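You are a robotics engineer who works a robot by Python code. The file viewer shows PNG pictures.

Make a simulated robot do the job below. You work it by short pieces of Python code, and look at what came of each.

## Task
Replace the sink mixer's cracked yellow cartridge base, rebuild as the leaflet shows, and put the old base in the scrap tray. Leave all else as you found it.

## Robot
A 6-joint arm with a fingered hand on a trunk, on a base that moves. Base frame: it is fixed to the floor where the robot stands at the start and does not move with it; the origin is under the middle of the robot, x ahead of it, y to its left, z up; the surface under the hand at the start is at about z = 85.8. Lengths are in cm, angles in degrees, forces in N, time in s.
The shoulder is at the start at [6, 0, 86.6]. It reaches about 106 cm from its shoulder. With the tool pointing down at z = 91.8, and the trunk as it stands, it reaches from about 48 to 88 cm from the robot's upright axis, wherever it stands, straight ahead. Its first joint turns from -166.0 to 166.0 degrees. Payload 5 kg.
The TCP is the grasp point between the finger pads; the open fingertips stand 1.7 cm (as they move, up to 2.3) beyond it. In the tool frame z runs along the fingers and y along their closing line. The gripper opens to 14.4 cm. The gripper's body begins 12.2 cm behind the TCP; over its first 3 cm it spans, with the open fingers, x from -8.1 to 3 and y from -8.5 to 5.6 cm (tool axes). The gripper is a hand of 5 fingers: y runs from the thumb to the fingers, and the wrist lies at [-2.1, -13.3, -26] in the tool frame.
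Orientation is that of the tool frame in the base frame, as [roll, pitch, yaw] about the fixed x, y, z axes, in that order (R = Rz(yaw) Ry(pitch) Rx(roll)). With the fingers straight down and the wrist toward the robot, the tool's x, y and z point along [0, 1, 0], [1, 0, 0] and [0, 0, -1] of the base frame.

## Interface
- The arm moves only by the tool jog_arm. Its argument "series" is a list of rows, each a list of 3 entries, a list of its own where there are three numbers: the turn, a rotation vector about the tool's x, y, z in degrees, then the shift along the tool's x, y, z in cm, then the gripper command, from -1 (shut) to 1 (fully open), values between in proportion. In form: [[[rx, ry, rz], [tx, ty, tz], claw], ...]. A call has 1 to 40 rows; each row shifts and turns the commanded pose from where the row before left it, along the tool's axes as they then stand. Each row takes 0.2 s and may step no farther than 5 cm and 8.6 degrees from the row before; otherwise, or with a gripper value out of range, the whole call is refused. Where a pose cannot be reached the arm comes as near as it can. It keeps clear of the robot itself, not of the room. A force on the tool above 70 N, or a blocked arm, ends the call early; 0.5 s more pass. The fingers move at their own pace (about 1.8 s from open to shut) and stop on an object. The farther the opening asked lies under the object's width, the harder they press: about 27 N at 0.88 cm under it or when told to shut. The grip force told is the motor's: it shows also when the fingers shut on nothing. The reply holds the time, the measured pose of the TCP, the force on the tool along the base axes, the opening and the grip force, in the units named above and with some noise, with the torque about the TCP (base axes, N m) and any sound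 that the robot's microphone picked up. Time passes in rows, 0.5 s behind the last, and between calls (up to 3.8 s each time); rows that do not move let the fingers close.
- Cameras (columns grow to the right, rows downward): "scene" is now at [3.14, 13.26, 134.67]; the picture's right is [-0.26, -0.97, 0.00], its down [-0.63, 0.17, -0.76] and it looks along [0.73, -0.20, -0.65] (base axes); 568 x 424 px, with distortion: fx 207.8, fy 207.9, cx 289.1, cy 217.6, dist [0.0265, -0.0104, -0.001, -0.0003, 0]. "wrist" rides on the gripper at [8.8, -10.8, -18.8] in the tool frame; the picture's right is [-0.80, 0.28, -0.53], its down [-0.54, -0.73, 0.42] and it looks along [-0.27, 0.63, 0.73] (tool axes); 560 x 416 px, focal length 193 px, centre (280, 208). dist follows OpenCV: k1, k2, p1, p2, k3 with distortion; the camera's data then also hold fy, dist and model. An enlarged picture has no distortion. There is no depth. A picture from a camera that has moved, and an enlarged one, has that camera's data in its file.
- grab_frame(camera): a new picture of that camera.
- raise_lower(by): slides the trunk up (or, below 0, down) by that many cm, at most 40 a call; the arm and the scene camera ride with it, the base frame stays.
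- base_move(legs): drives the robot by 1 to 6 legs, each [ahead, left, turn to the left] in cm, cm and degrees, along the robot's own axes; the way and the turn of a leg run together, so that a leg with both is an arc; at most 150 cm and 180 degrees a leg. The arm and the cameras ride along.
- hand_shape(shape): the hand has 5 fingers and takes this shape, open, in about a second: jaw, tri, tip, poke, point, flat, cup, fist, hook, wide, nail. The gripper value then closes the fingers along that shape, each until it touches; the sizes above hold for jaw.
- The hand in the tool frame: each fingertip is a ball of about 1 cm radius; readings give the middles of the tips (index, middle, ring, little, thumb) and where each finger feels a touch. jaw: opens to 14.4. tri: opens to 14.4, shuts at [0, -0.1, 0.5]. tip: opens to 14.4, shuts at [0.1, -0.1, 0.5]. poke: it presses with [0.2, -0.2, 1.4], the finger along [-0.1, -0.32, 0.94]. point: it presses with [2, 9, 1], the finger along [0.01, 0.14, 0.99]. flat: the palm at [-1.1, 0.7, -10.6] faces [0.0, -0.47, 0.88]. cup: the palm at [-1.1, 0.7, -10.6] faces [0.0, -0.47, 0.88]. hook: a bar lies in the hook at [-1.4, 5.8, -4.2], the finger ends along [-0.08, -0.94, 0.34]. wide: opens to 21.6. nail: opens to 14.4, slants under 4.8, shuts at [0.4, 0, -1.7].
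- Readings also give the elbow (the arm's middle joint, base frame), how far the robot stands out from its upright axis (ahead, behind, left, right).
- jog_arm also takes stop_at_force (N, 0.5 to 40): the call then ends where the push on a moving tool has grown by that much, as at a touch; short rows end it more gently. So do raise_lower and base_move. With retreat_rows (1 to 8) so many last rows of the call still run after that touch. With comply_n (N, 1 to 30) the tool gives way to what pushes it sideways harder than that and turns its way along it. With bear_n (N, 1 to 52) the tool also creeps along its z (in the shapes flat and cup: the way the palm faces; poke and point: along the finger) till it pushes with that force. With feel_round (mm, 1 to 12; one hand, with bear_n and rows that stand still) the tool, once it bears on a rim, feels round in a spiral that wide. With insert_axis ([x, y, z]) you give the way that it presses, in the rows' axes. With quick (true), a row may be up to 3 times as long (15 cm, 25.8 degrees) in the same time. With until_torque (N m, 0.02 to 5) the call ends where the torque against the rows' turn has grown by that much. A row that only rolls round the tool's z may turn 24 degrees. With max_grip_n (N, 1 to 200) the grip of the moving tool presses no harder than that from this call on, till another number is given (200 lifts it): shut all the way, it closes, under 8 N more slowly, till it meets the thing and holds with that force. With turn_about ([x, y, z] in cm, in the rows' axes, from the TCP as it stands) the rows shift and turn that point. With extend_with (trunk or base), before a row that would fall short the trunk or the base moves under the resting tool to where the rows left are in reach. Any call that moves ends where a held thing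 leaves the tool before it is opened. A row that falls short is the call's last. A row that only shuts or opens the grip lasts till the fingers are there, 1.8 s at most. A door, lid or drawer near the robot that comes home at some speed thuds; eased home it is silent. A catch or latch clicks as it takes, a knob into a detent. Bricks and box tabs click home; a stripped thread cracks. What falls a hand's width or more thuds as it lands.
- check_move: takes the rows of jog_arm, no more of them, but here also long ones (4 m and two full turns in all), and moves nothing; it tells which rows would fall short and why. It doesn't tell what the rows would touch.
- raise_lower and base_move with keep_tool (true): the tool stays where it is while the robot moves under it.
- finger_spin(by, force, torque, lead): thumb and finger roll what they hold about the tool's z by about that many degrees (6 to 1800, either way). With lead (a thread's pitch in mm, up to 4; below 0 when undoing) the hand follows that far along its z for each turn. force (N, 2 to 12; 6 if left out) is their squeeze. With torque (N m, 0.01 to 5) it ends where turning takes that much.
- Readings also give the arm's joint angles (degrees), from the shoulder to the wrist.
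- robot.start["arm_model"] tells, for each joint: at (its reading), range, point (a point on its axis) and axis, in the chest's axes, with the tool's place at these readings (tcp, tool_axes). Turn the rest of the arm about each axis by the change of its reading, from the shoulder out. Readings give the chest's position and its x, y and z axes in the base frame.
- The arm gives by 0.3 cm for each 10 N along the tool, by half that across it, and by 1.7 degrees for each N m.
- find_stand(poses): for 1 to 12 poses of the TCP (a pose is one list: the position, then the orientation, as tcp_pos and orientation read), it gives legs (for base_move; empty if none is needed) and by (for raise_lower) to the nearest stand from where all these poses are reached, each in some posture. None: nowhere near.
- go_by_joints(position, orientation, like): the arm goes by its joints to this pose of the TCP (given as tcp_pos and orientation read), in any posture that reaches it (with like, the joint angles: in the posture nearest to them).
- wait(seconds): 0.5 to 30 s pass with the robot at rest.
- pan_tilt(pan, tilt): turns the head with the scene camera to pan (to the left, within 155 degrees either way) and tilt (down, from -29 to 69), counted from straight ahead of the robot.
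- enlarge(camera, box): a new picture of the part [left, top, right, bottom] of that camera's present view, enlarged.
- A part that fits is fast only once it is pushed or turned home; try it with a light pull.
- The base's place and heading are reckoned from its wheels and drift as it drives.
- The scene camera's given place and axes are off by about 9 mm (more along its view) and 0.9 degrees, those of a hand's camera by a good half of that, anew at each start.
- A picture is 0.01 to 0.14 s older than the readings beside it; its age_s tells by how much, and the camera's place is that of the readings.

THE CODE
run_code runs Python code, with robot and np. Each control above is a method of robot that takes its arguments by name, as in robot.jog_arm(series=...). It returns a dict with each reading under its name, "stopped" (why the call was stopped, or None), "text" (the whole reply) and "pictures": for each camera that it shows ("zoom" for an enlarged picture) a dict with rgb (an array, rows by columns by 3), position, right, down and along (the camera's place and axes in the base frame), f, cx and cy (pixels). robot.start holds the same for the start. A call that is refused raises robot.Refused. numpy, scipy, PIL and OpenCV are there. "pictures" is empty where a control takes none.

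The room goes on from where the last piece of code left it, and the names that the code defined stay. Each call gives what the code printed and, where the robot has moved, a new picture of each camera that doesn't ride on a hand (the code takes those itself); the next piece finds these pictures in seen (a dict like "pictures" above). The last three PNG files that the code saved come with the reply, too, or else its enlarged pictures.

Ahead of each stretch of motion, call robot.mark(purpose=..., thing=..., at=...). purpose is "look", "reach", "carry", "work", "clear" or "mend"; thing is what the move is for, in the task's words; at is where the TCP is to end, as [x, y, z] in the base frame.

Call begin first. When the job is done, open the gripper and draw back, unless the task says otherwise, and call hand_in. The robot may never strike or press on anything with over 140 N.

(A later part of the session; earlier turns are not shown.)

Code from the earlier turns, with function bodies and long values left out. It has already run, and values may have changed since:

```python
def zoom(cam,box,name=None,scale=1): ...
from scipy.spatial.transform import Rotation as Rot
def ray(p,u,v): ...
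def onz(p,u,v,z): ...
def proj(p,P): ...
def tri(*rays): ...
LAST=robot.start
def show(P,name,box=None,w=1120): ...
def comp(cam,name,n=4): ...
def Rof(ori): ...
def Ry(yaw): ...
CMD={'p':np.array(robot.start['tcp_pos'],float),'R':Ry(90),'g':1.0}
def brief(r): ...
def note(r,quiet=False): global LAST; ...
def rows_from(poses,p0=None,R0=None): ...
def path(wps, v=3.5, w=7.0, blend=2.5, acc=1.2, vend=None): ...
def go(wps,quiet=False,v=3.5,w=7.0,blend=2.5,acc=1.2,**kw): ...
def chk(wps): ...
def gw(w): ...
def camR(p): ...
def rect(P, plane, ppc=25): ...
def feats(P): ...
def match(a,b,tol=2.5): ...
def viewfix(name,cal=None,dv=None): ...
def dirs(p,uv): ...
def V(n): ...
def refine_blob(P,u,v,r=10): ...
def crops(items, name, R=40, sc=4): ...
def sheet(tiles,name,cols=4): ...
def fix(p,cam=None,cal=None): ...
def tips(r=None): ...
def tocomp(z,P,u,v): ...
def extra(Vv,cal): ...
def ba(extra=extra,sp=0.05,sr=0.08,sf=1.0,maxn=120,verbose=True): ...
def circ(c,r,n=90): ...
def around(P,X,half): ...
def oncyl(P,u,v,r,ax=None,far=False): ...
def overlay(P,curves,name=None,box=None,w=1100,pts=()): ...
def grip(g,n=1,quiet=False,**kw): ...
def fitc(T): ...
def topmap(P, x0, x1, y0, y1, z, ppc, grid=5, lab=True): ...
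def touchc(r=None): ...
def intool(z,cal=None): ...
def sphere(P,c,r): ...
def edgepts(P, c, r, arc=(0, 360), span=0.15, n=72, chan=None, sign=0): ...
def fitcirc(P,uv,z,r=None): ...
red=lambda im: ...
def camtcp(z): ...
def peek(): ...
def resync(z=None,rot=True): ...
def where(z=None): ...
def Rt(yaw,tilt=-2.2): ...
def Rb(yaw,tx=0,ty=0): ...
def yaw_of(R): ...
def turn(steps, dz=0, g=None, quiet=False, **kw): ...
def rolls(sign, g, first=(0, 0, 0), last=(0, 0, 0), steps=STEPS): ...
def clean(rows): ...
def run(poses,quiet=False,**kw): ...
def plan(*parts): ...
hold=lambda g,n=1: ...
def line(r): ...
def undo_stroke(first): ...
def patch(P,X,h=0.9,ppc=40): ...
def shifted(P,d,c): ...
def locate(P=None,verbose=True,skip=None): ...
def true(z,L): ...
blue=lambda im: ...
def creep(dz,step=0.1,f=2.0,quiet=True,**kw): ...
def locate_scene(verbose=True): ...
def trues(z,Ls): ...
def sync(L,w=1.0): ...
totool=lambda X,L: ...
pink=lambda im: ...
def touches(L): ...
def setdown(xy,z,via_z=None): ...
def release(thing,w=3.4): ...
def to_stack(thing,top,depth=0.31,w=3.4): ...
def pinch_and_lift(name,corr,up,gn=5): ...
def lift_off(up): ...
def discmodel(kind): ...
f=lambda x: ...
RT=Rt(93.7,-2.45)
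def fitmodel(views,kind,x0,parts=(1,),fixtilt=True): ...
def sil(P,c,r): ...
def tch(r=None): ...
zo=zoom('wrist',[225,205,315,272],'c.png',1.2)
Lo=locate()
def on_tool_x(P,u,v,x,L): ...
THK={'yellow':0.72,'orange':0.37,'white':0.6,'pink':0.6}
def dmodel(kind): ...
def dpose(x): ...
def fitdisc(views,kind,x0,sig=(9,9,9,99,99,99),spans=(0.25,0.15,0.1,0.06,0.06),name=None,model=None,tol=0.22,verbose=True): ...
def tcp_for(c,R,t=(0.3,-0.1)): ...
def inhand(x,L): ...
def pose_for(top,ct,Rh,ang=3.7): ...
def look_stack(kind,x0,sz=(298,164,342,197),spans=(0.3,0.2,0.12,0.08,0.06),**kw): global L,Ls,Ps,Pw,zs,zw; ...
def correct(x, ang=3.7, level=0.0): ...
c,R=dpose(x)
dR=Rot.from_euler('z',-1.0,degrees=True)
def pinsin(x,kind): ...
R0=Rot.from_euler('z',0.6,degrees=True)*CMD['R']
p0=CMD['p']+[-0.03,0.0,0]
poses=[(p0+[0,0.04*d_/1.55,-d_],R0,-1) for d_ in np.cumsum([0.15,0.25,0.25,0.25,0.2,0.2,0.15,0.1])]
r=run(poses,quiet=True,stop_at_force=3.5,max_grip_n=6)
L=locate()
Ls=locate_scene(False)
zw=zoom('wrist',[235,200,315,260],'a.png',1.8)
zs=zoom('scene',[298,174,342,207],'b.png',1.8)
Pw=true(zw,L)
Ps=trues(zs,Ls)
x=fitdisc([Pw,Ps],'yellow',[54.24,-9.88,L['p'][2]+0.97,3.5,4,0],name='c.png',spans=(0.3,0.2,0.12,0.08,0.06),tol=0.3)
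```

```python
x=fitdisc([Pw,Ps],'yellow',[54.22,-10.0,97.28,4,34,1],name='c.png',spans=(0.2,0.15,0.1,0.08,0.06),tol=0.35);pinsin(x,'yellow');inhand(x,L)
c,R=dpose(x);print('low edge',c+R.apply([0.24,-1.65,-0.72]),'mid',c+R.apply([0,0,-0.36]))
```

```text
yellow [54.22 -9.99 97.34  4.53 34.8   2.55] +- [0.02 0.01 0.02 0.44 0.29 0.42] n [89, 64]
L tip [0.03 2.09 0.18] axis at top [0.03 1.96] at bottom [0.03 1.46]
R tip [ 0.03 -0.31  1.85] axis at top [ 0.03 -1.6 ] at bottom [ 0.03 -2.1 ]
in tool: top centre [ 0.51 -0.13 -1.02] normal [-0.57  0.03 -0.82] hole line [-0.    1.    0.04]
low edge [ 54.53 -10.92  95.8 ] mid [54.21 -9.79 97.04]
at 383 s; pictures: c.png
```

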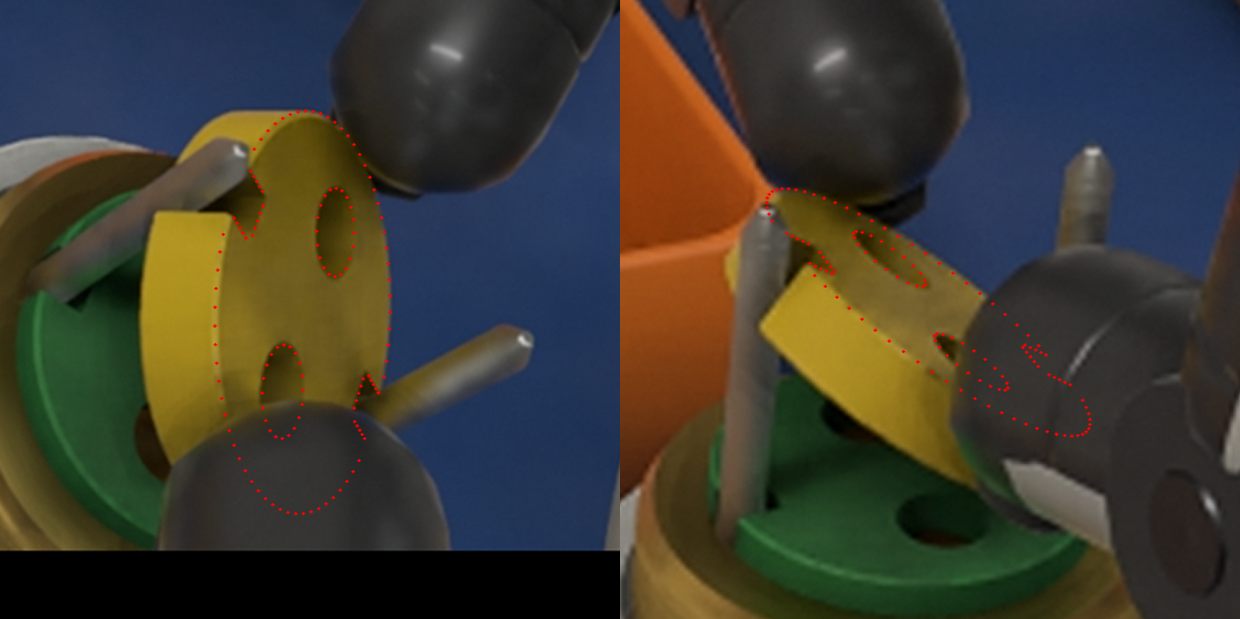

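```python
CMD['p']=L['p'].copy();R0=CMD['R'];p0=CMD['p']+[0.01,-0.12,0]
poses=[(p0+[0,0,-d_],R0,-1) for d_ in np.cumsum([0.0,0.05,0.1,0.12,0.13,0.15,0.15,0.12])]
r=run(poses,quiet=True,stop_at_force=5,max_grip_n=6);line(r);tch()
L=locate();Ls=locate_scene(False)
zw=zoom('wrist',[235,200,315,260],'a.png',1.8);zs=zoom('scene',[298,174,342,207],'b.png',1.8)
Pw=true(zw,L);Ps=trues(zs,Ls)
```

```text
STOPPED: stopped in row 7: the force on the tool changed by as much as was asked; the commanded pose now lies on the row's line, as far along as the tool got
384.6 [54.26, -10.69, 96.09] [177.6, -0.1, 93.8] F [1.6, -1.1, 0.6] mean None M [0.01, 0.03, 0.0] w 2.3 4.3 None stopped in row 7: the force on the tool changed by as much as was asked; the commanded pose now lies on the row's line, as far along as the tool got
['fingertips: [[0.36, 2.21, -1.6], [-1.15, -0.36, -7.89], [-3.54, -0.71, -8.87], [-5.25, -0.87, -9.74], [0.34, -2.41, -1.77]]', 'touch: [[0.58, 1.49, -0.7], -, -, -, [0.58, -1.72, -0.79]]']
located [ 54.41 -10.62  96.04] [177.78  -0.06  93.74] +- [0.01 0.01 0.02] reading [ 54.26 -10.69  96.09] n 414 ['BR', 'FR', 'pBL', 'pFL', 'pFR'] d [ 0.04 -0.08 -0.02 -0.04  0.07  0.05]
at 385 s; pictures: scene, a.png, b.png
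```

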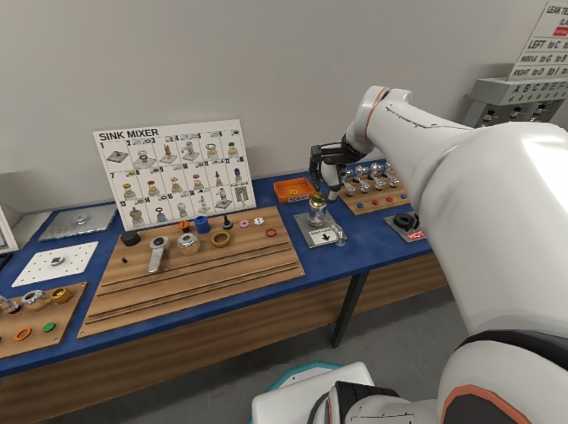

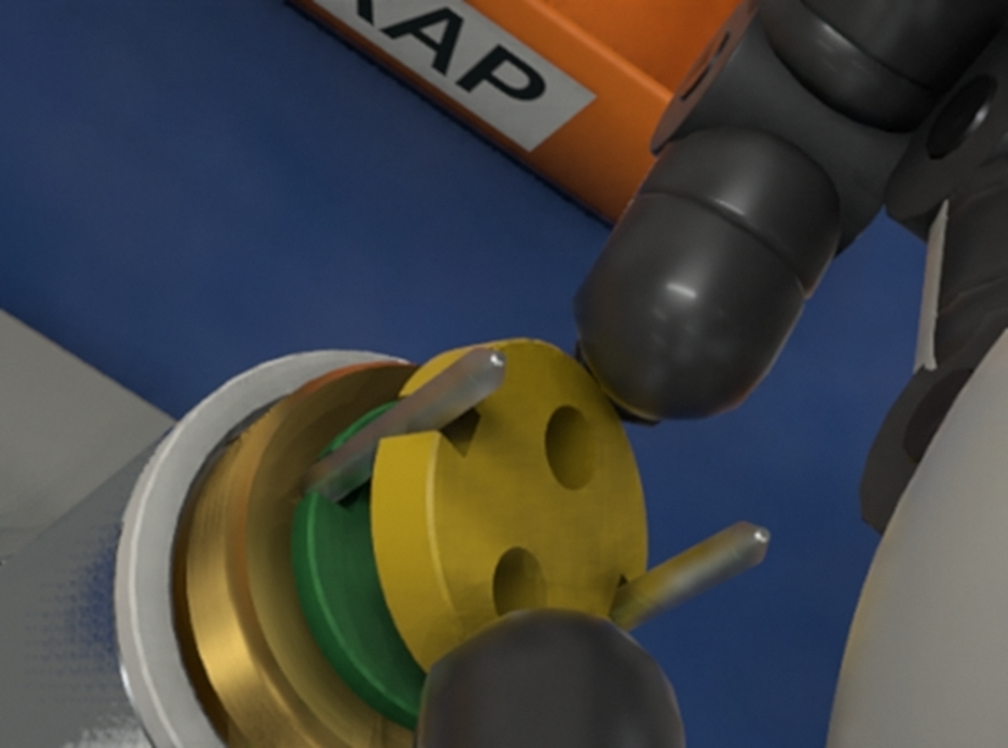

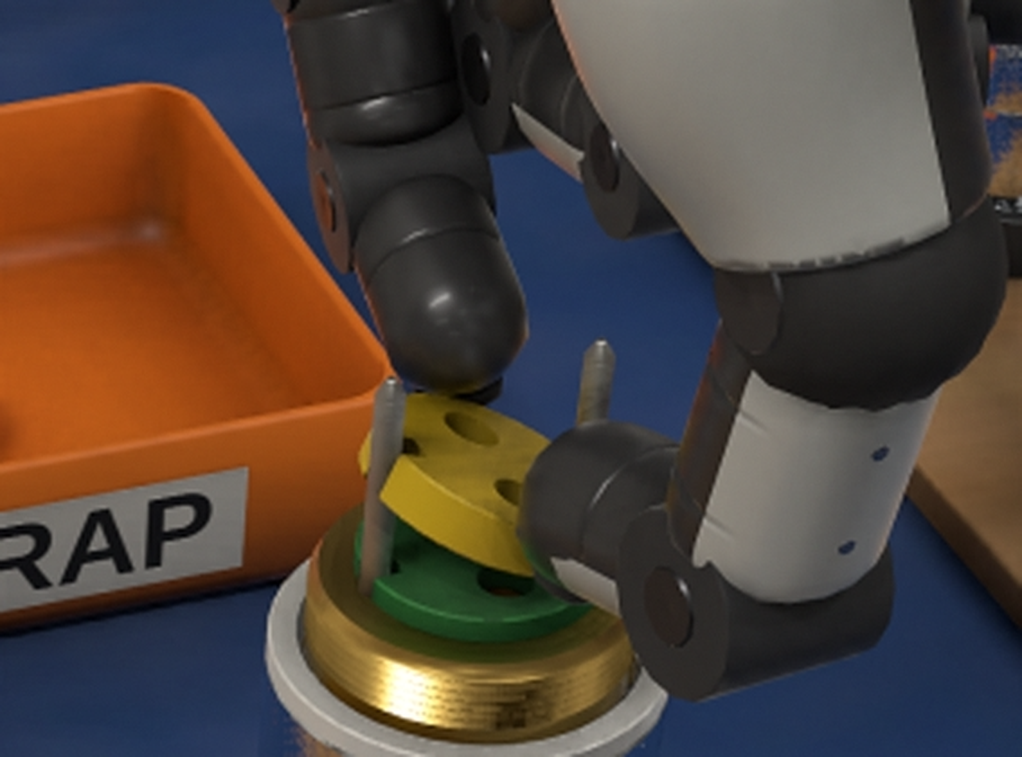

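```python
x=fitdisc([Pw,Ps],'yellow',[54.22,-9.97,97.05,4,22,1],name='c.png',spans=(0.2,0.15,0.1,0.08,0.06),tol=0.35);pinsin(x,'yellow');inhand(x,L)
c,R=dpose(x);print('low edge',c+R.apply([0.24,-1.65,-0.72]),c+R.apply([-0.24,-1.65,-0.72]),'mid',c+R.apply([0,0,-0.36]))
for a,b in [((497,366),(392,381)),((764,537),(601,343))]: print('pin',tri(ray(Pw,*(np.array(a)/1.8)),ray(Ps,*(np.array(b)/1.8))))
zw2=zoom('wrist',[255,218,300,252],'a.png',2)
print(LAST['text'])
```

```text
yellow [54.21 -9.99 97.07  3.5  22.45  1.31] +- [0.02 0.01 0.02 0.43 0.31 0.36] n [90, 65]
L tip [0.03 2.1  0.87] axis at top [0.03 1.74] at bottom [0.03 1.44]
R tip [ 0.06 -0.6   1.99] axis at top [ 0.06 -1.42] at bottom [ 0.06 -1.72]
in tool: top centre [ 0.64 -0.12 -1.03] normal [-0.38  0.03 -0.92] hole line [-0.01  1.    0.04]
low edge [ 54.52 -11.22  95.78] [ 54.04 -11.25  95.78] mid [54.2  -9.85 96.74]
pin (array([54.08, -8.39, 98.69]), [0.008420960527577067, 0.008420960527578895])
pin (array([ 54.34, -11.36,  98.59]), [0.006058273931167154, 0.006058273931176529])
clock: 384.6
tcp_pos: [54.26, -10.69, 96.09]
orientation: [177.6, -0.1, 93.8]
ft_force: [1.6, -1.1, 0.6]
moment: [0.01, 0.03, 0.0]
grip_width: 2.3
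grip_force: 4.3
shape: nail
fingertips: [[0.36, 2.21, -1.6], [-1.15, -0.36, -7.89], [-3.54, -0.71, -8.87], [-5.25, -0.87, -9.74], [0.34, -2.41, -1.77]]
touch: [[0.58, 1.49, -0.7], -, -, -, [0.58, -1.72, -0.79]]
joint angles: [21.8, -13.7, 0.0, 109.5, 5.5, 58.0, -49.8]
elbow: [2.01, 1.63, 121.77]
joints allow a turn about the tool's z of: [150.0, -90.0]
trunk travel left (down, up): [-27.5, 31.5]
robot x, y, heading: [0.24, -0.16, 0.2]
stands out: [62.1, 31.9, 31.9, 31.9]
chest position: [0.08, 0.07, 86.6]
chest axes: [[1.0, 0.0, -0.0005], [0.0, 1.0, -0.0001], [0.0005, 0.0001, 1.0]]
head pan, tilt: [-15.0, 40.8]
stopped in row 7: the force on the tool changed by as much as was asked; the commanded pose now lies on the row's line, as far along as the tool got
at 385 s; pictures: c.png, a.png
```

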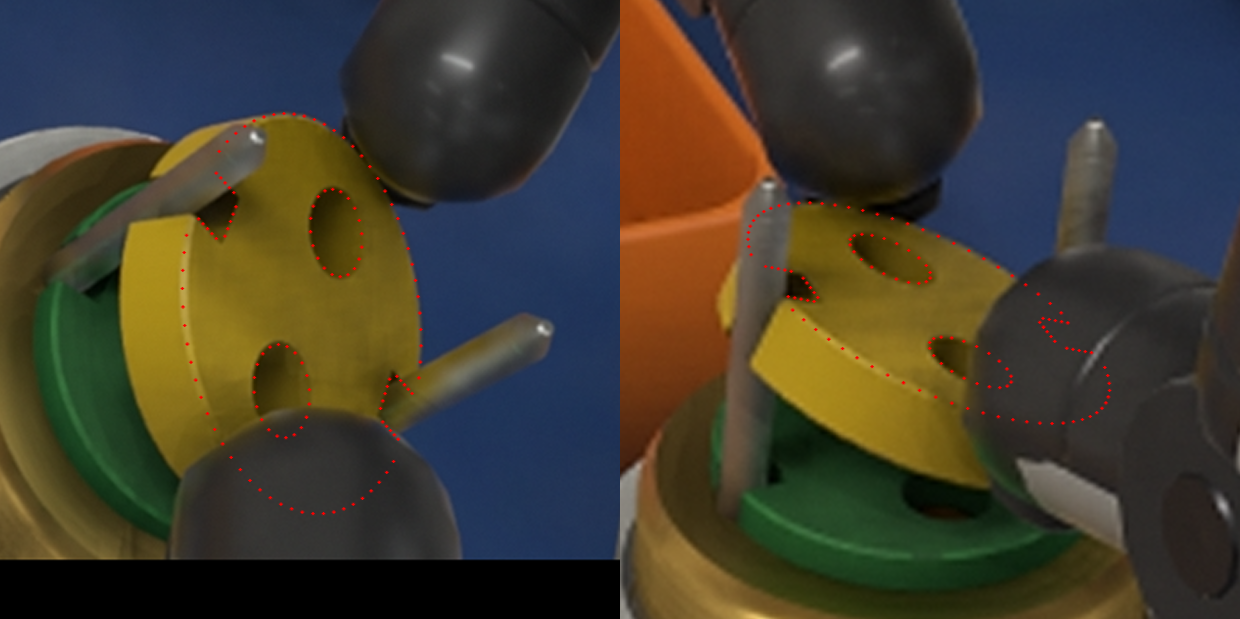

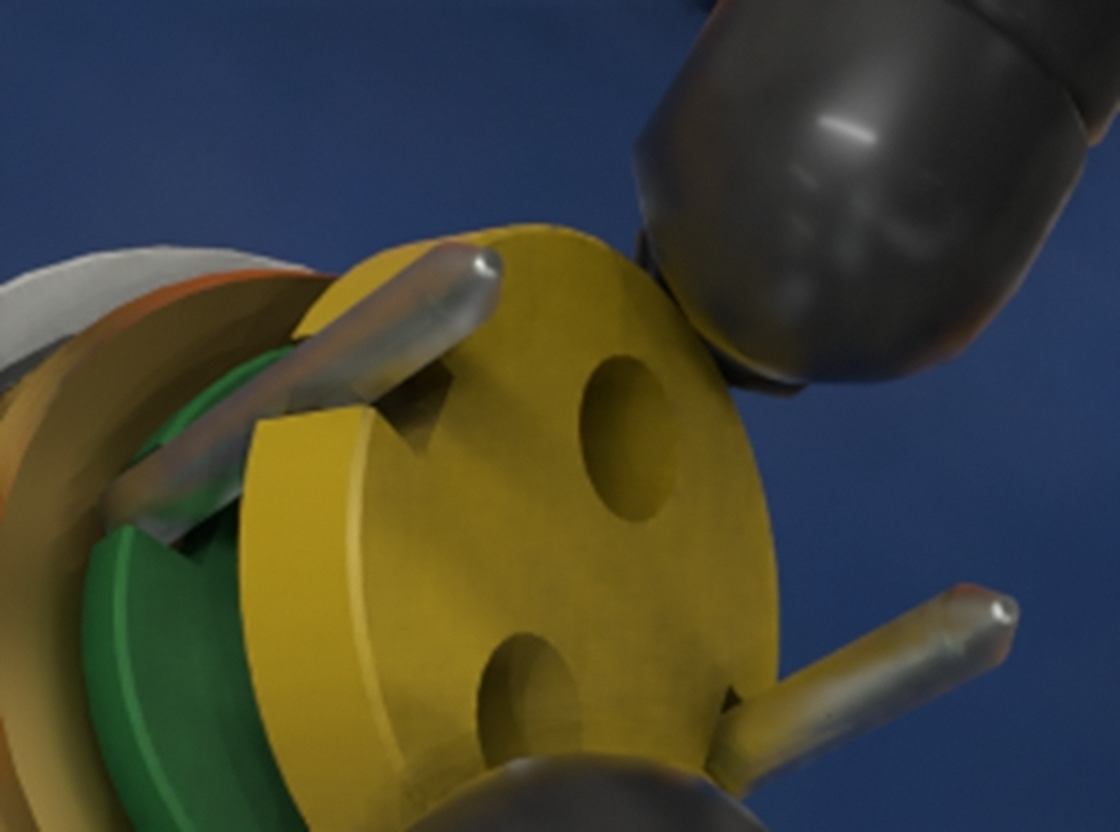

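```python
robot.mark(purpose='work',thing='new yellow cartridge base',at=[54.45,-10.64,95.45])
CMD['p']=L['p'].copy();R0=CMD['R'];p0=CMD['p']+[0.04,-0.02,0]
poses=[(p0+[0,0,-d_],R0,-1) for d_ in np.cumsum([0.06,0.1,0.1,0.1,0.1,0.1,0.08])]
r=run(poses,quiet=True,stop_at_force=10,max_grip_n=6);line(r);tch()
L=locate();Ls=locate_scene(False)
zw=zoom('wrist',[235,200,315,260],'a.png',1.8);zs=zoom('scene',[298,174,342,207],'b.png',1.8)
Pw=true(zw,L);Ps=trues(zs,Ls)
```

```text
386.4 [54.35, -10.49, 96.07] [177.4, 0.1, 93.8] F [-1.1, -1.3, 7.8] mean None M [0.05, 0.03, 0.0] w 2.38 6.0 None None
['fingertips: [[0.36, 2.21, -1.6], [-1.24, -0.25, -8.34], [-3.57, -0.73, -9.17], [-5.21, -0.79, -9.93], [0.33, -2.45, -1.82]]', 'touch: [[0.62, 1.47, -0.78], -, -, -, [0.67, -1.8, -0.89]]']
located [ 54.49 -10.62  95.88] [177.48  -0.05  93.76] +- [0.01 0.01 0.02] reading [ 54.35 -10.49  96.07] n 349 ['BR', 'FR', 'pBL', 'pFL', 'pFR'] d [ 0.01 -0.13 -0.03 -0.05 -0.03  0.02]
at 386 s; pictures: scene, a.png, b.png
```

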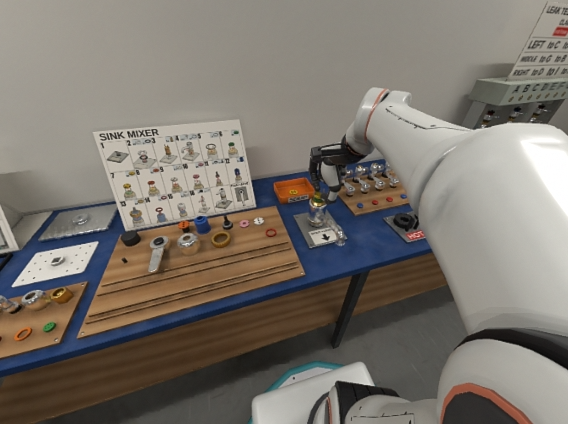

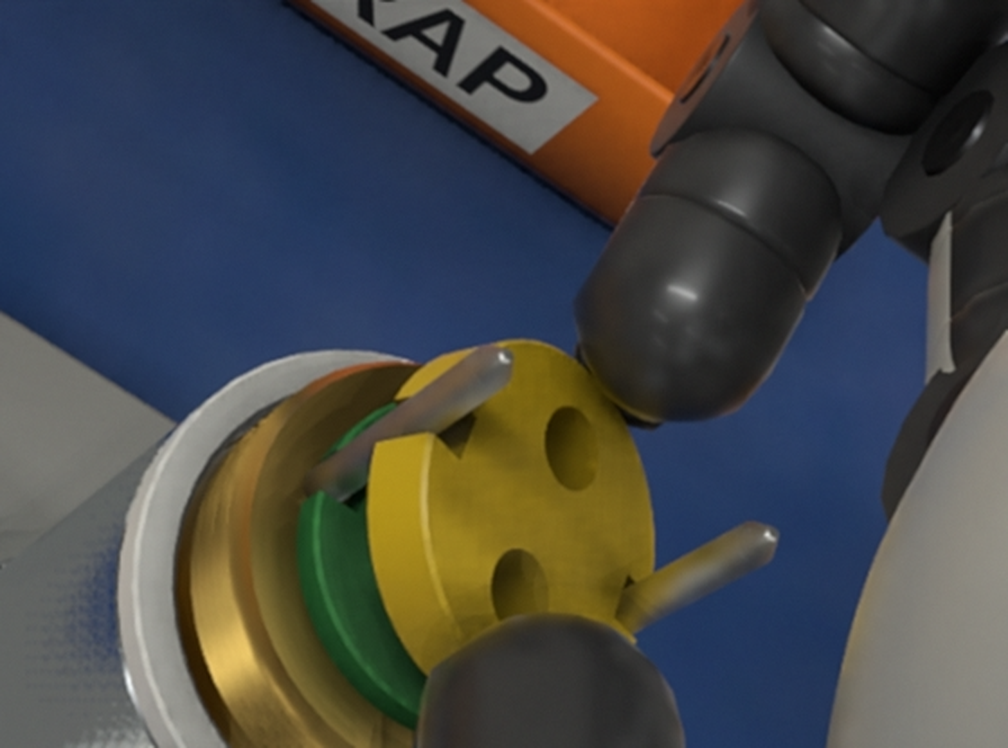

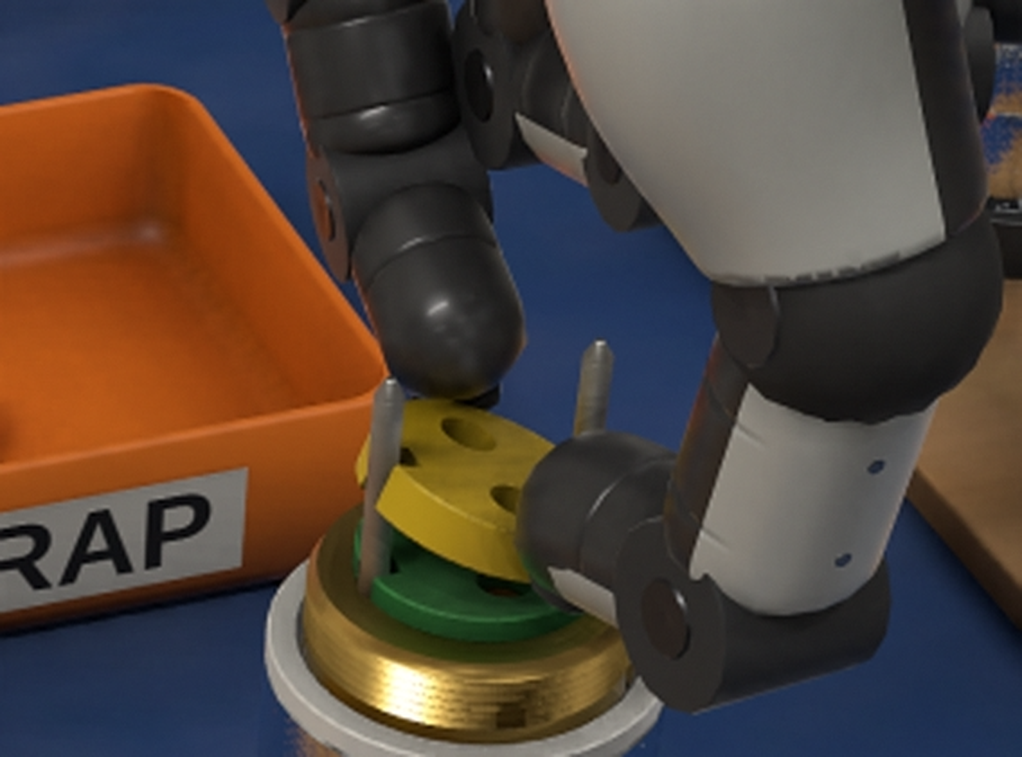

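```python
R0=CMD['R'];p0=CMD['p'].copy()
poses=[(p0+d_,R0,-1) for d_ in [(-0.02,-0.08,0),(-0.03,-0.16,-0.03),(-0.03,-0.2,-0.1),(-0.03,-0.2,-0.18),(-0.03,-0.2,-0.26),(-0.03,-0.2,-0.26)]]
r=run(poses,quiet=True,stop_at_force=12,max_grip_n=8);line(r);tch()
L=locate();Ls=locate_scene(False)
zw=zoom('wrist',[235,200,315,260],'a.png',1.8);zs=zoom('scene',[298,174,342,207],'b.png',1.8)
Pw=true(zw,L);Ps=trues(zs,Ls)
```

```text
387.9 [54.28, -10.81, 95.8] [177.4, 0.1, 93.8] F [2.4, -1.1, 8.1] mean None M [0.07, -0.01, 0.01] w 2.39 8.1 None None
['fingertips: [[0.36, 2.21, -1.6], [-1.24, -0.25, -8.34], [-3.52, -0.69, -9.36], [-5.21, -0.79, -9.93], [0.22, -2.43, -1.75]]', 'touch: [[0.69, 1.52, -0.8], -, -, -, [0.77, -1.74, -0.99]]']
located [ 54.44 -10.87  95.63] [177.42  -0.06  93.78] +- [0.01 0.01 0.02] reading [ 54.28 -10.81  95.8 ] n 378 ['BR', 'FR', 'pBL', 'pFL', 'pFR'] d [ 0.03 -0.06  0.   -0.1   0.06 -0.  ]
at 388 s; pictures: scene, a.png, b.png
```

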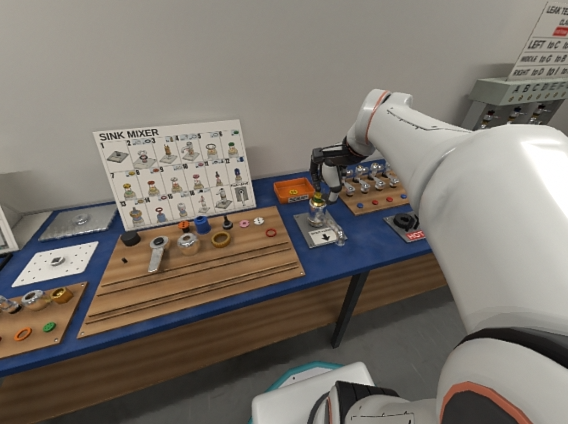

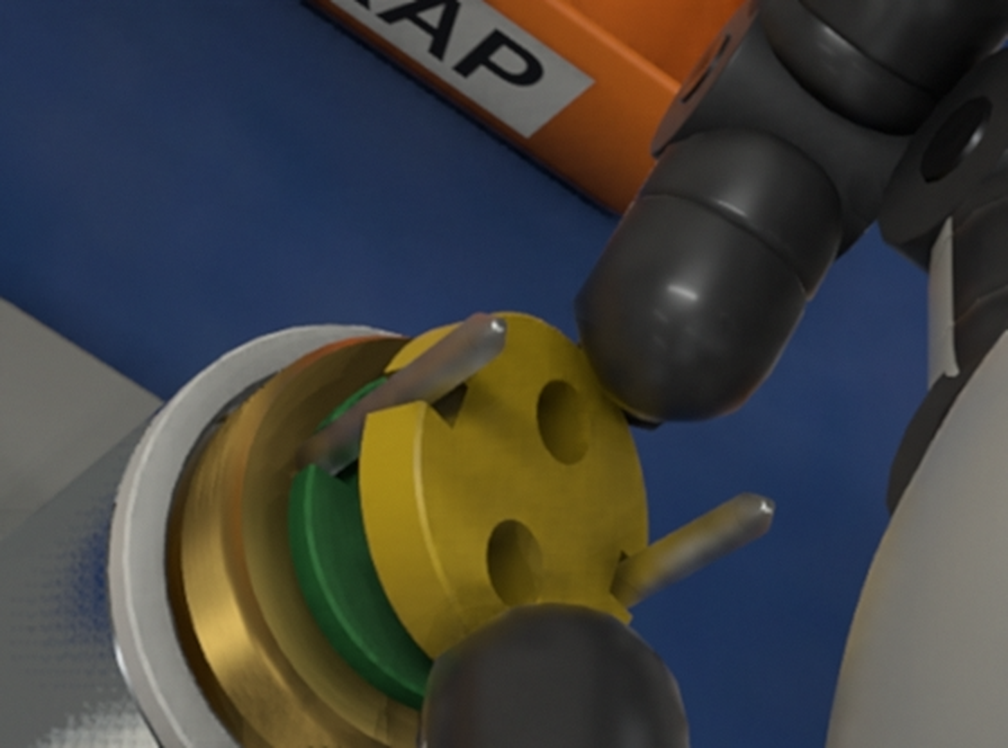

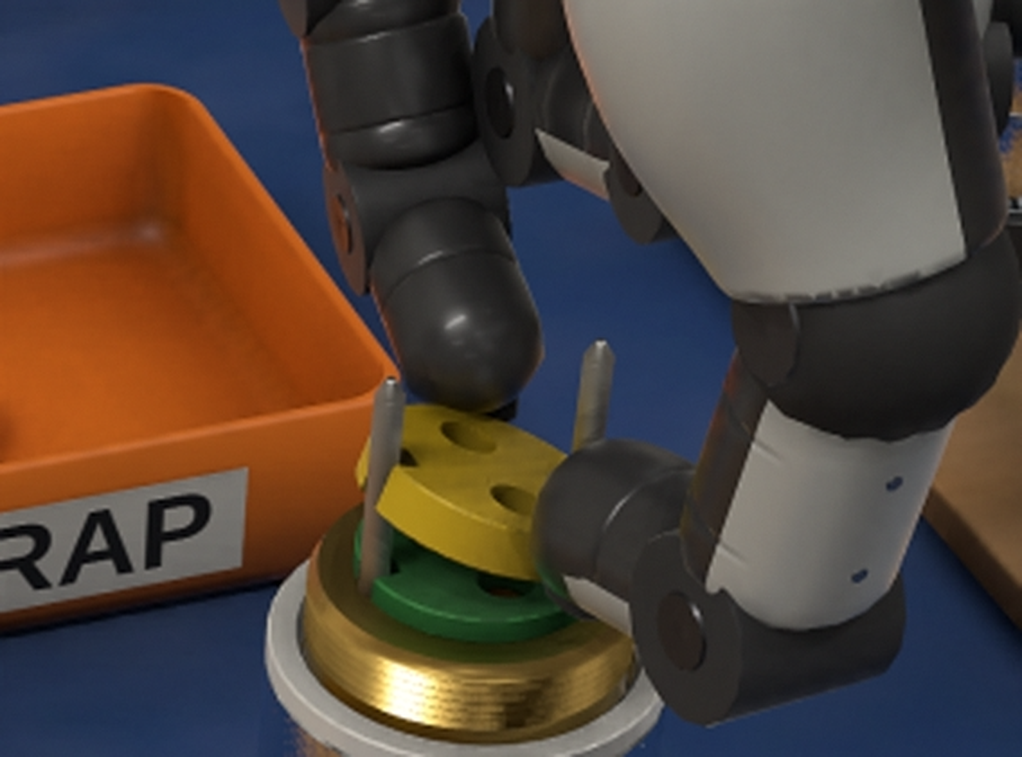

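```python
x=fitdisc([Pw,Ps],'yellow',[54.22,-9.96,96.98,4,20,1],spans=(0.2,0.15,0.1,0.08,0.06),tol=0.35);pinsin(x,'yellow')
robot.mark(purpose='mend',thing='new yellow cartridge base',at=[54.3,-9.62,95.85])
CMD['p']=L['p']+[-0.03,0.02,-0.25];R0=CMD['R'];p0=CMD['p'].copy()
ps=plan(lambda:[(p0+[0,0,0.25],R0,gw(3.5))]*2,
        lambda:path([((54.35,-10.5,97.0),R0,None),((54.3,-9.62,97.35),R0,None)],v=0.6,acc=0.4,blend=0.4),hold(gw(0.85)))
r=run(ps,quiet=True);line(r);tch()
L=locate();Ls=locate_scene(False)
zw=zoom('wrist',[235,200,315,260],'a.png',1.8);zs=zoom('scene',[298,174,342,207],'b.png',1.8)
Pw=true(zw,L);Ps=trues(zs,Ls)
```

```text
yellow [54.21 -9.96 96.99  3.52 19.31  2.74] +- [0.02 0.01 0.02 0.36 0.29 0.33] n [95, 71]
L tip [-0.01  2.05  1.07] axis at top [0.02 1.67] at bottom [0.04 1.42]
R tip [ 0.01 -0.71  2.04] axis at top [ 0.07 -1.43] at bottom [ 0.09 -1.68]
391.2 [54.19, -9.55, 97.1] [177.7, 0.0, 93.8] F [1.3, 0.1, -0.5] mean None M [0.0, 0.0, 0.0] w 0.93 0.1 None None
['fingertips: [[0.36, 1.41, -1.55], [-1.17, -0.59, -6.83], [-3.5, -0.99, -7.82], [-5.15, -1.22, -8.86], [0.34, -1.6, -1.8]]']
located [54.28 -9.61 97.06] [177.75  -0.03  93.78] +- [0.01 0.01 0.02] reading [54.19 -9.55 97.1 ] n 438 ['BR', 'FR', 'pBL', 'pFL', 'pFR'] d [ 0.07 -0.14  0.01 -0.08  0.02  0.05]
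at 391 s; pictures: scene, a.png, b.png
```

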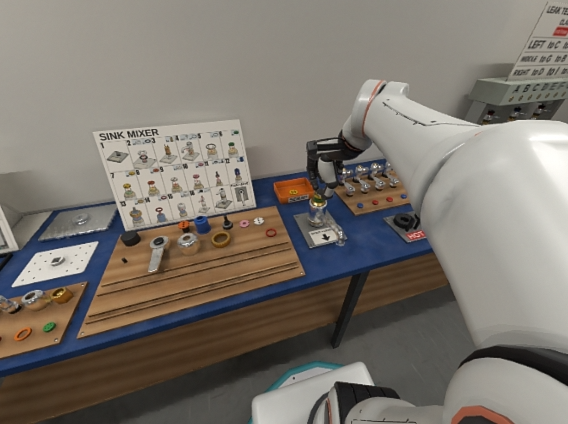

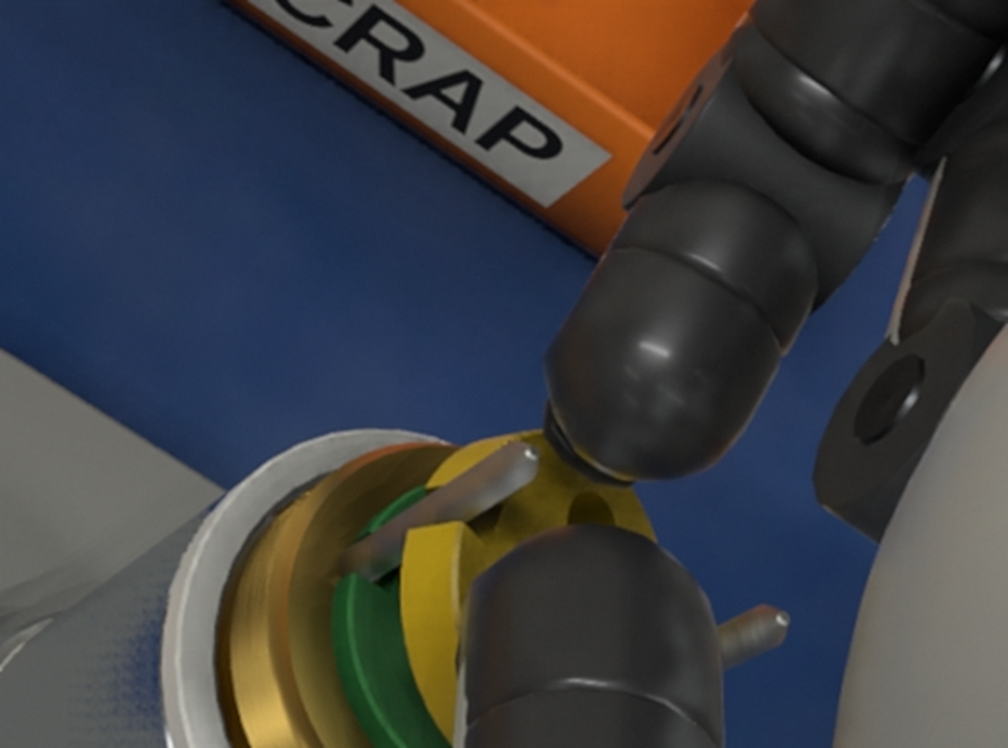

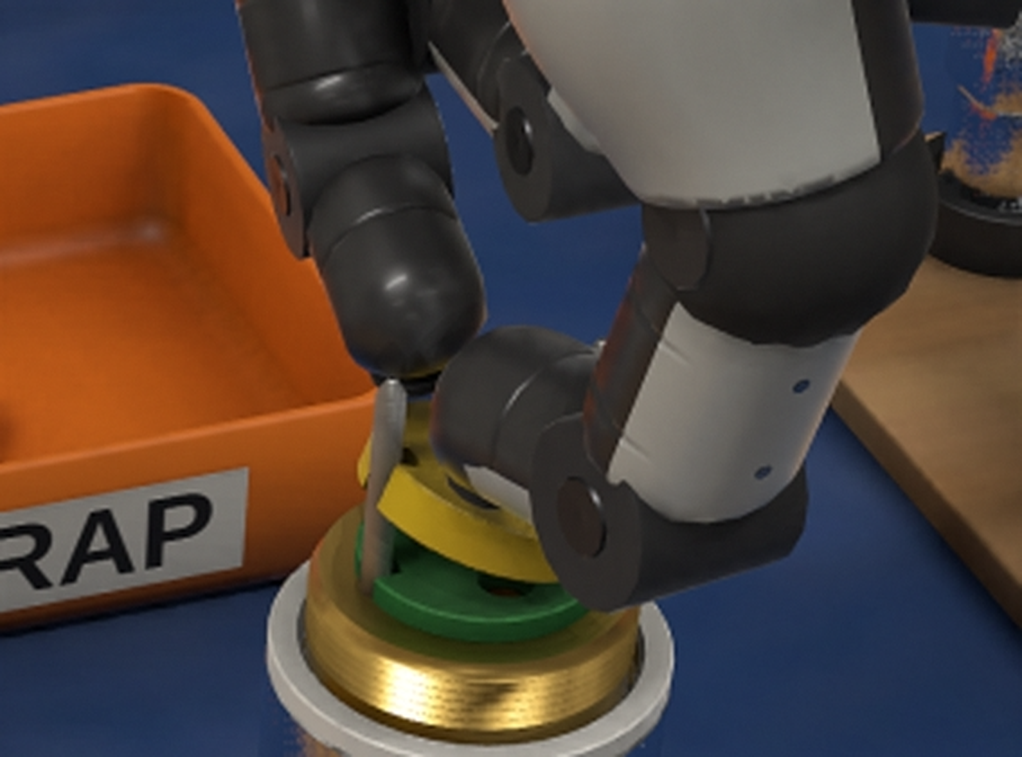

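```python
robot.mark(purpose='work',thing='new yellow cartridge base',at=[54.28,-9.61,95.85])
CMD['p']=L['p'].copy();R0=CMD['R'];p0=CMD['p'].copy()
poses=[(p0+[0,0,-d_],R0,CMD['g']) for d_ in np.cumsum([0.15]+[0.12]*9+[0.07])]
r=run(poses,quiet=True,stop_at_force=20);line(r);tch()
L=locate();Ls=locate_scene(False)
zw=zoom('wrist',[235,200,315,260],'a.png',1.8);zs=zoom('scene',[298,174,342,207],'b.png',1.8)
Pw=true(zw,L);Ps=trues(zs,Ls)
```

```text
393.8 [54.06, -9.42, 95.92] [177.7, 0.0, 93.8] F [-0.7, 0.6, 0.8] mean None M [-0.01, 0.03, 0.0] w 0.89 0.0 None None
['fingertips: [[0.44, 1.44, -1.53], [-1.16, -0.64, -6.66], [-3.5, -0.99, -7.82], [-5.1, -1.27, -8.75], [0.33, -1.67, -1.7]]', 'touch: [-, -, -, -, [0.34, -1.66, -0.61]]']
located [54.32 -9.56 95.83] [177.78  -0.01  93.77] +- [0.01 0.01 0.02] reading [54.06 -9.42 95.92] n 375 ['BR', 'FR', 'pBL', 'pFL', 'pFR'] d [ 0.03 -0.08  0.02 -0.08  0.02  0.02]
at 394 s; pictures: scene, a.png, b.png
```

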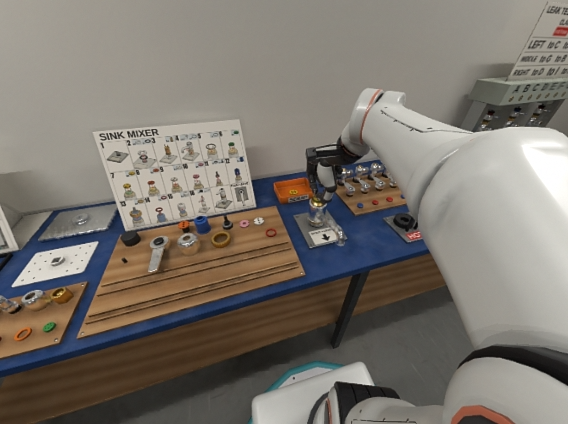

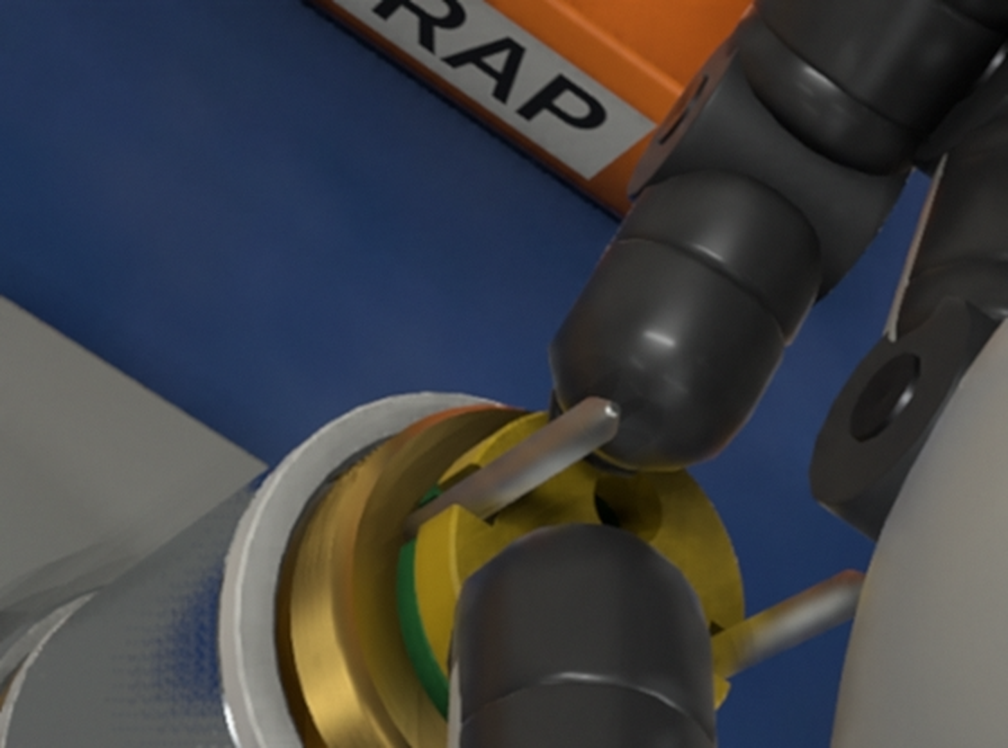

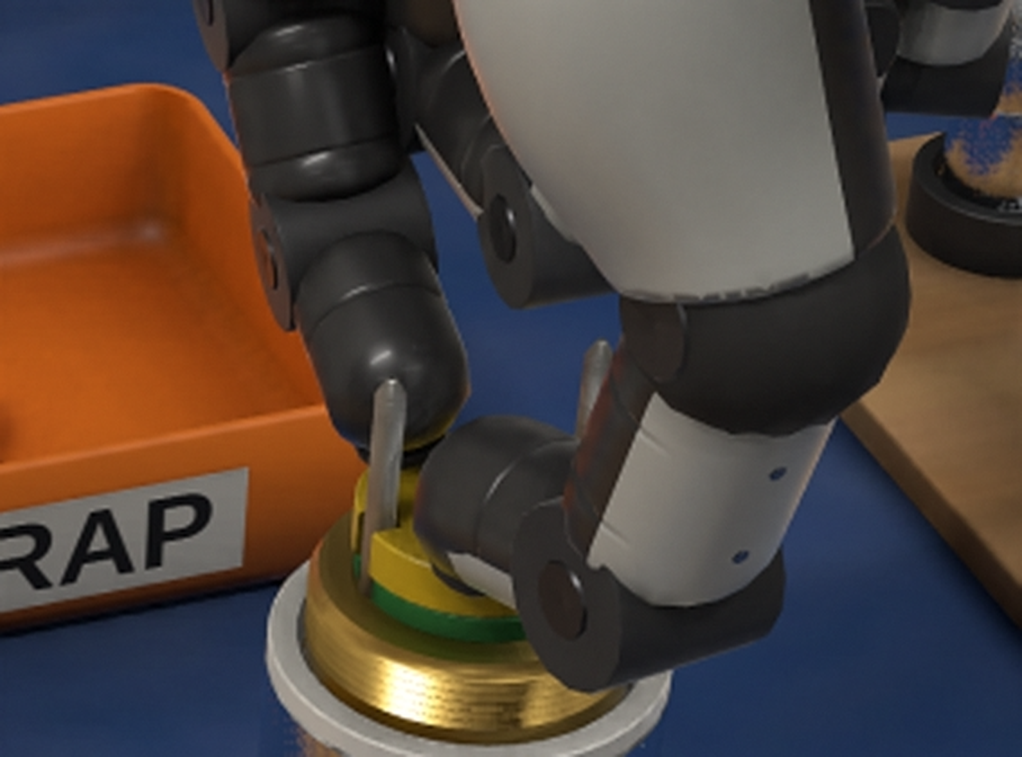

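```python
robot.mark(purpose='clear',thing='new yellow cartridge base',at=[54.3,-8.5,102.3])
CMD['p']=L['p'].copy()
r=go([((54.32,-9.56,99),None,gw(3.5)),((54.4,-8.5,102.3),RT,gw(8))],quiet=True,v=1.5,acc=0.6,blend=1);line(r)
robot.mark(purpose='reach',thing='orange seal',at=[61.34,31.7,88.75])
r=note(robot.hand_shape(shape='tri'),True);CMD['g']=1
L=locate();Ls=locate_scene(False)
zw=zoom('wrist',[215,215,295,275],'a.png',1.8);zs=zoom('scene',[298,174,342,207],'b.png',1.8)
xyel=fitdisc([true(zw,L),trues(zs,Ls)],'yellow',[54.22,-9.85,96.48,3.7,0,0],name='c.png')
zo2=zoom('scene',[160,208,215,249]);xo=fitdisc([trues(zo2,Ls),true(zo,Lo)],'orange',[61.3,31.75,88.45,3,0,0],name='b.png')
```

```text
396.0 [54.15, -8.47, 102.44] [177.7, 0.0, 93.8] F [0.1, 0.3, 0.9] mean None M [-0.01, -0.01, 0.03] w 6.52 0.1 None None
located [ 54.32  -8.64 102.32] [177.74  -0.04  93.79] +- [0.02 0.01 0.02] reading [ 54.16  -8.48 102.42] n 722 ['BR', 'FR', 'pBL', 'pFL', 'pFR'] d [ 0.11 -0.16  0.01 -0.13 -0.02  0.04]
yellow [54.25 -9.86 96.43  1.84 -0.15 -0.36] +- [0.01 0.01 0.01 0.27 0.32 0.3 ] n [113, 114]
orange [61.24 31.65 88.6   3.43  0.04 -0.19] +- [0.01 0.   0.01 0.24 0.28 0.23] n [152, 152]
at 397 s; pictures: scene, a.png, c.png, b.png
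```

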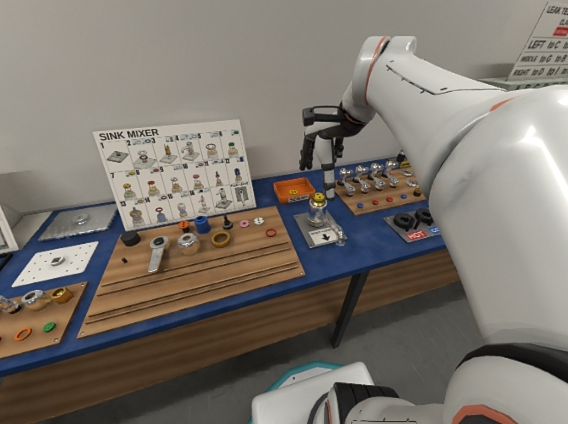

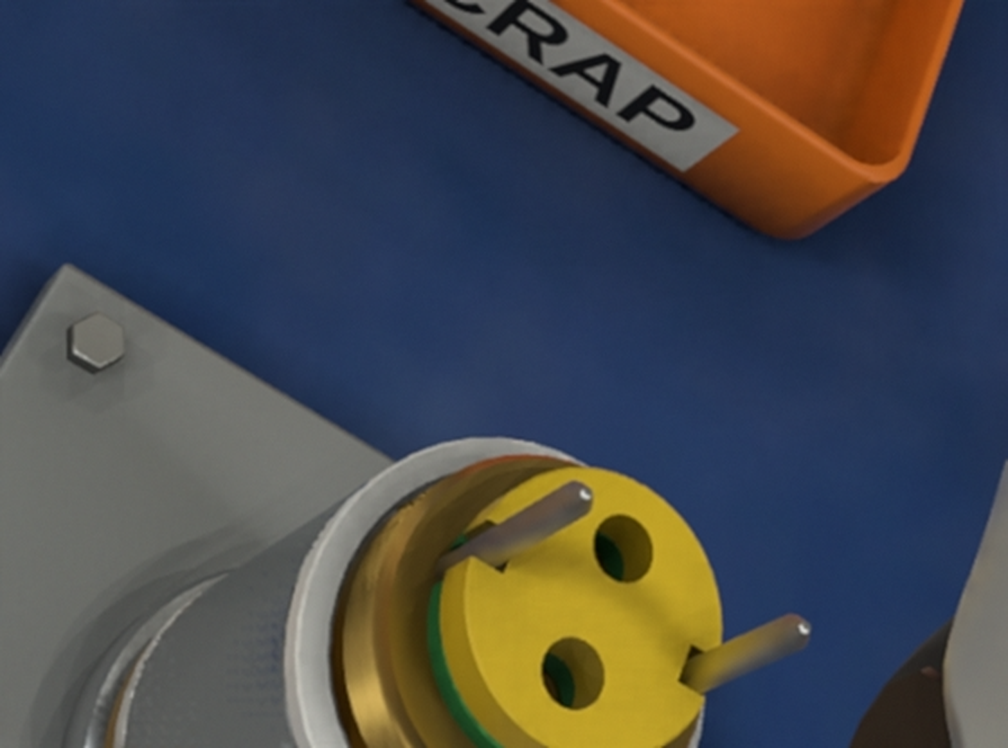

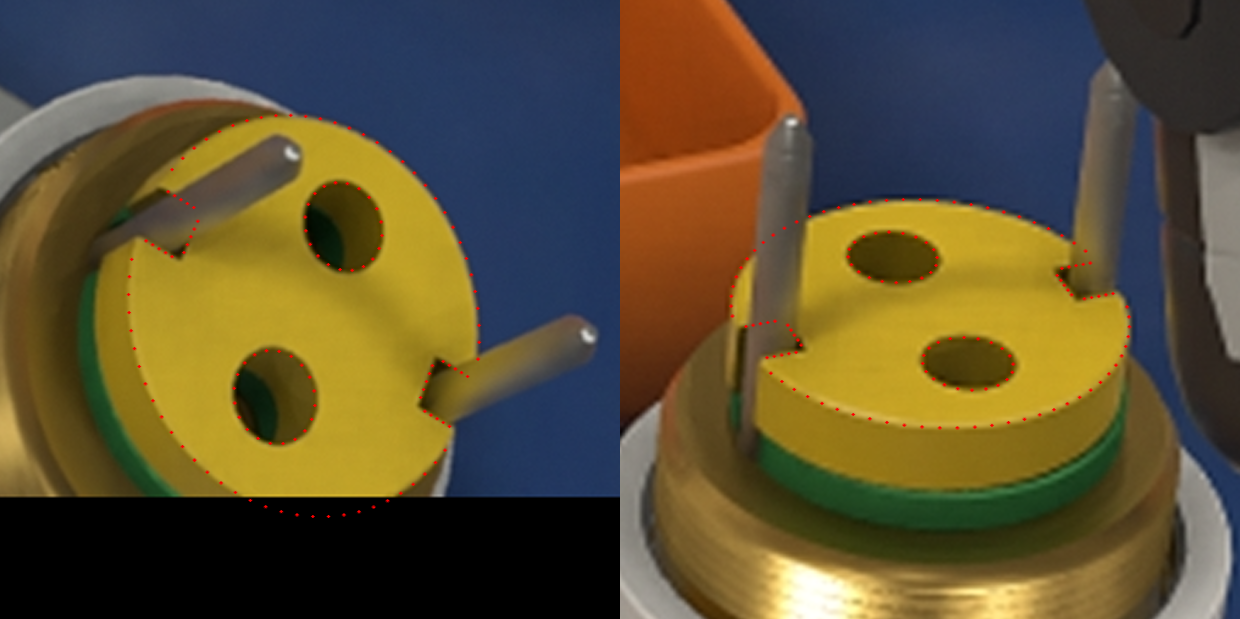

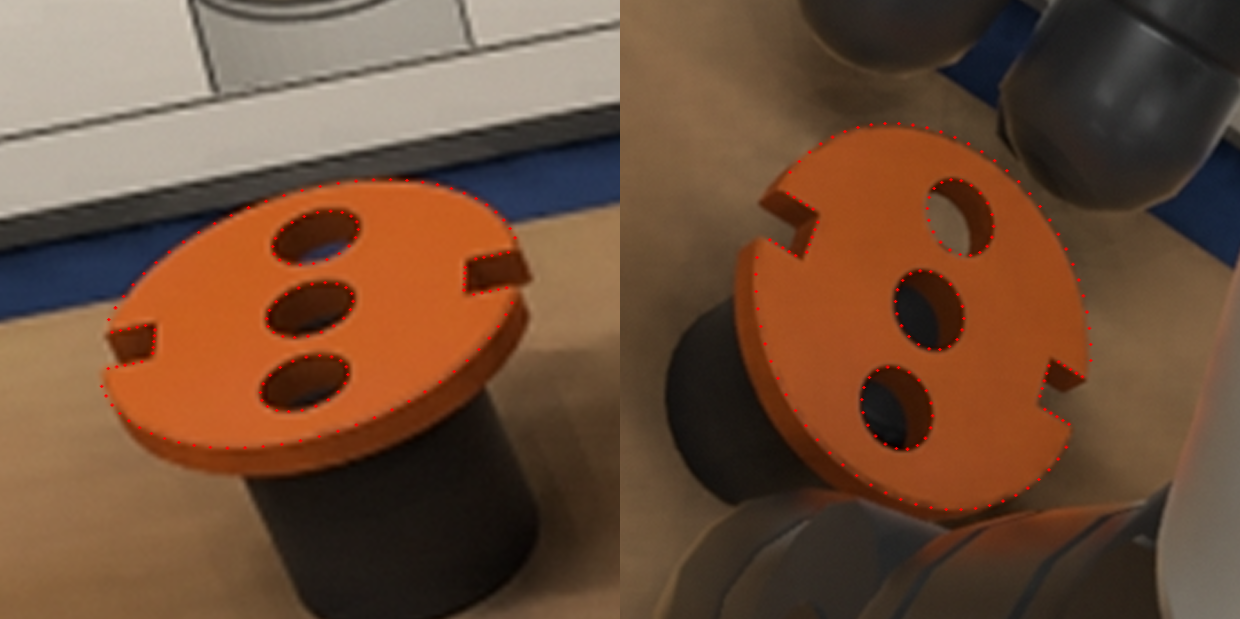

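```python
CMD['p']=L['p'].copy()
r=go([((57,8,101),RT,gw(4)),((61.3,31.42,96),RT,gw(4)),((61.3,31.42,89.7),RT,gw(3.7))],quiet=True,v=3.2,acc=0.8,blend=3.5);line(r)
L=locate();sync(L)
tgt=np.array([61.33,31.63,88.88])
r=run(path([((tgt[0],tgt[1],89.3),RT,None),(tgt,RT,None)],v=0.3,acc=0.2,blend=0.15),quiet=True);line(r)
L=locate()
if np.abs(L['p']-tgt).max()<0.2 and abs(L['p'][2]-tgt[2])<0.09:
    r=grip(-1,1,quiet=True,max_grip_n=7);line(r);tch();L=locate()
zw=zoom('wrist',[235,205,315,265],'a.png',1.8)
zs=zoom('scene',[160,200,215,241],'b.png',1.8)
```

```text
402.2 [61.3, 31.65, 89.77] [177.7, 0.0, 93.8] F [0.4, -0.7, -0.1] mean None M [0.01, 0.01, -0.02] w 3.76 0.1 None None
located [61.43 31.74 89.71] [177.84   0.02  93.77] +- [0.02 0.01 0.02] reading [61.3  31.65 89.77] n 1071 ['BR'] d [ 0.07  0.07 -0.04  0.02  0.05  0.06]
sync [0.13 0.32 0.01]
403.5 [61.05, 31.57, 88.87] [177.7, 0.1, 93.8] F [0.2, -0.4, -0.2] mean None M [0.0, 0.02, 0.0] w 3.76 0.1 None None
located [61.14 31.65 88.78] [177.82   0.02  93.75] +- [0.02 0.01 0.02] reading [61.05 31.57 88.87] n 1084 ['BR'] d [-0.11  0.17 -0.   -0.03  0.1  -0.03]
at 404 s; pictures: scene, a.png, b.png
```

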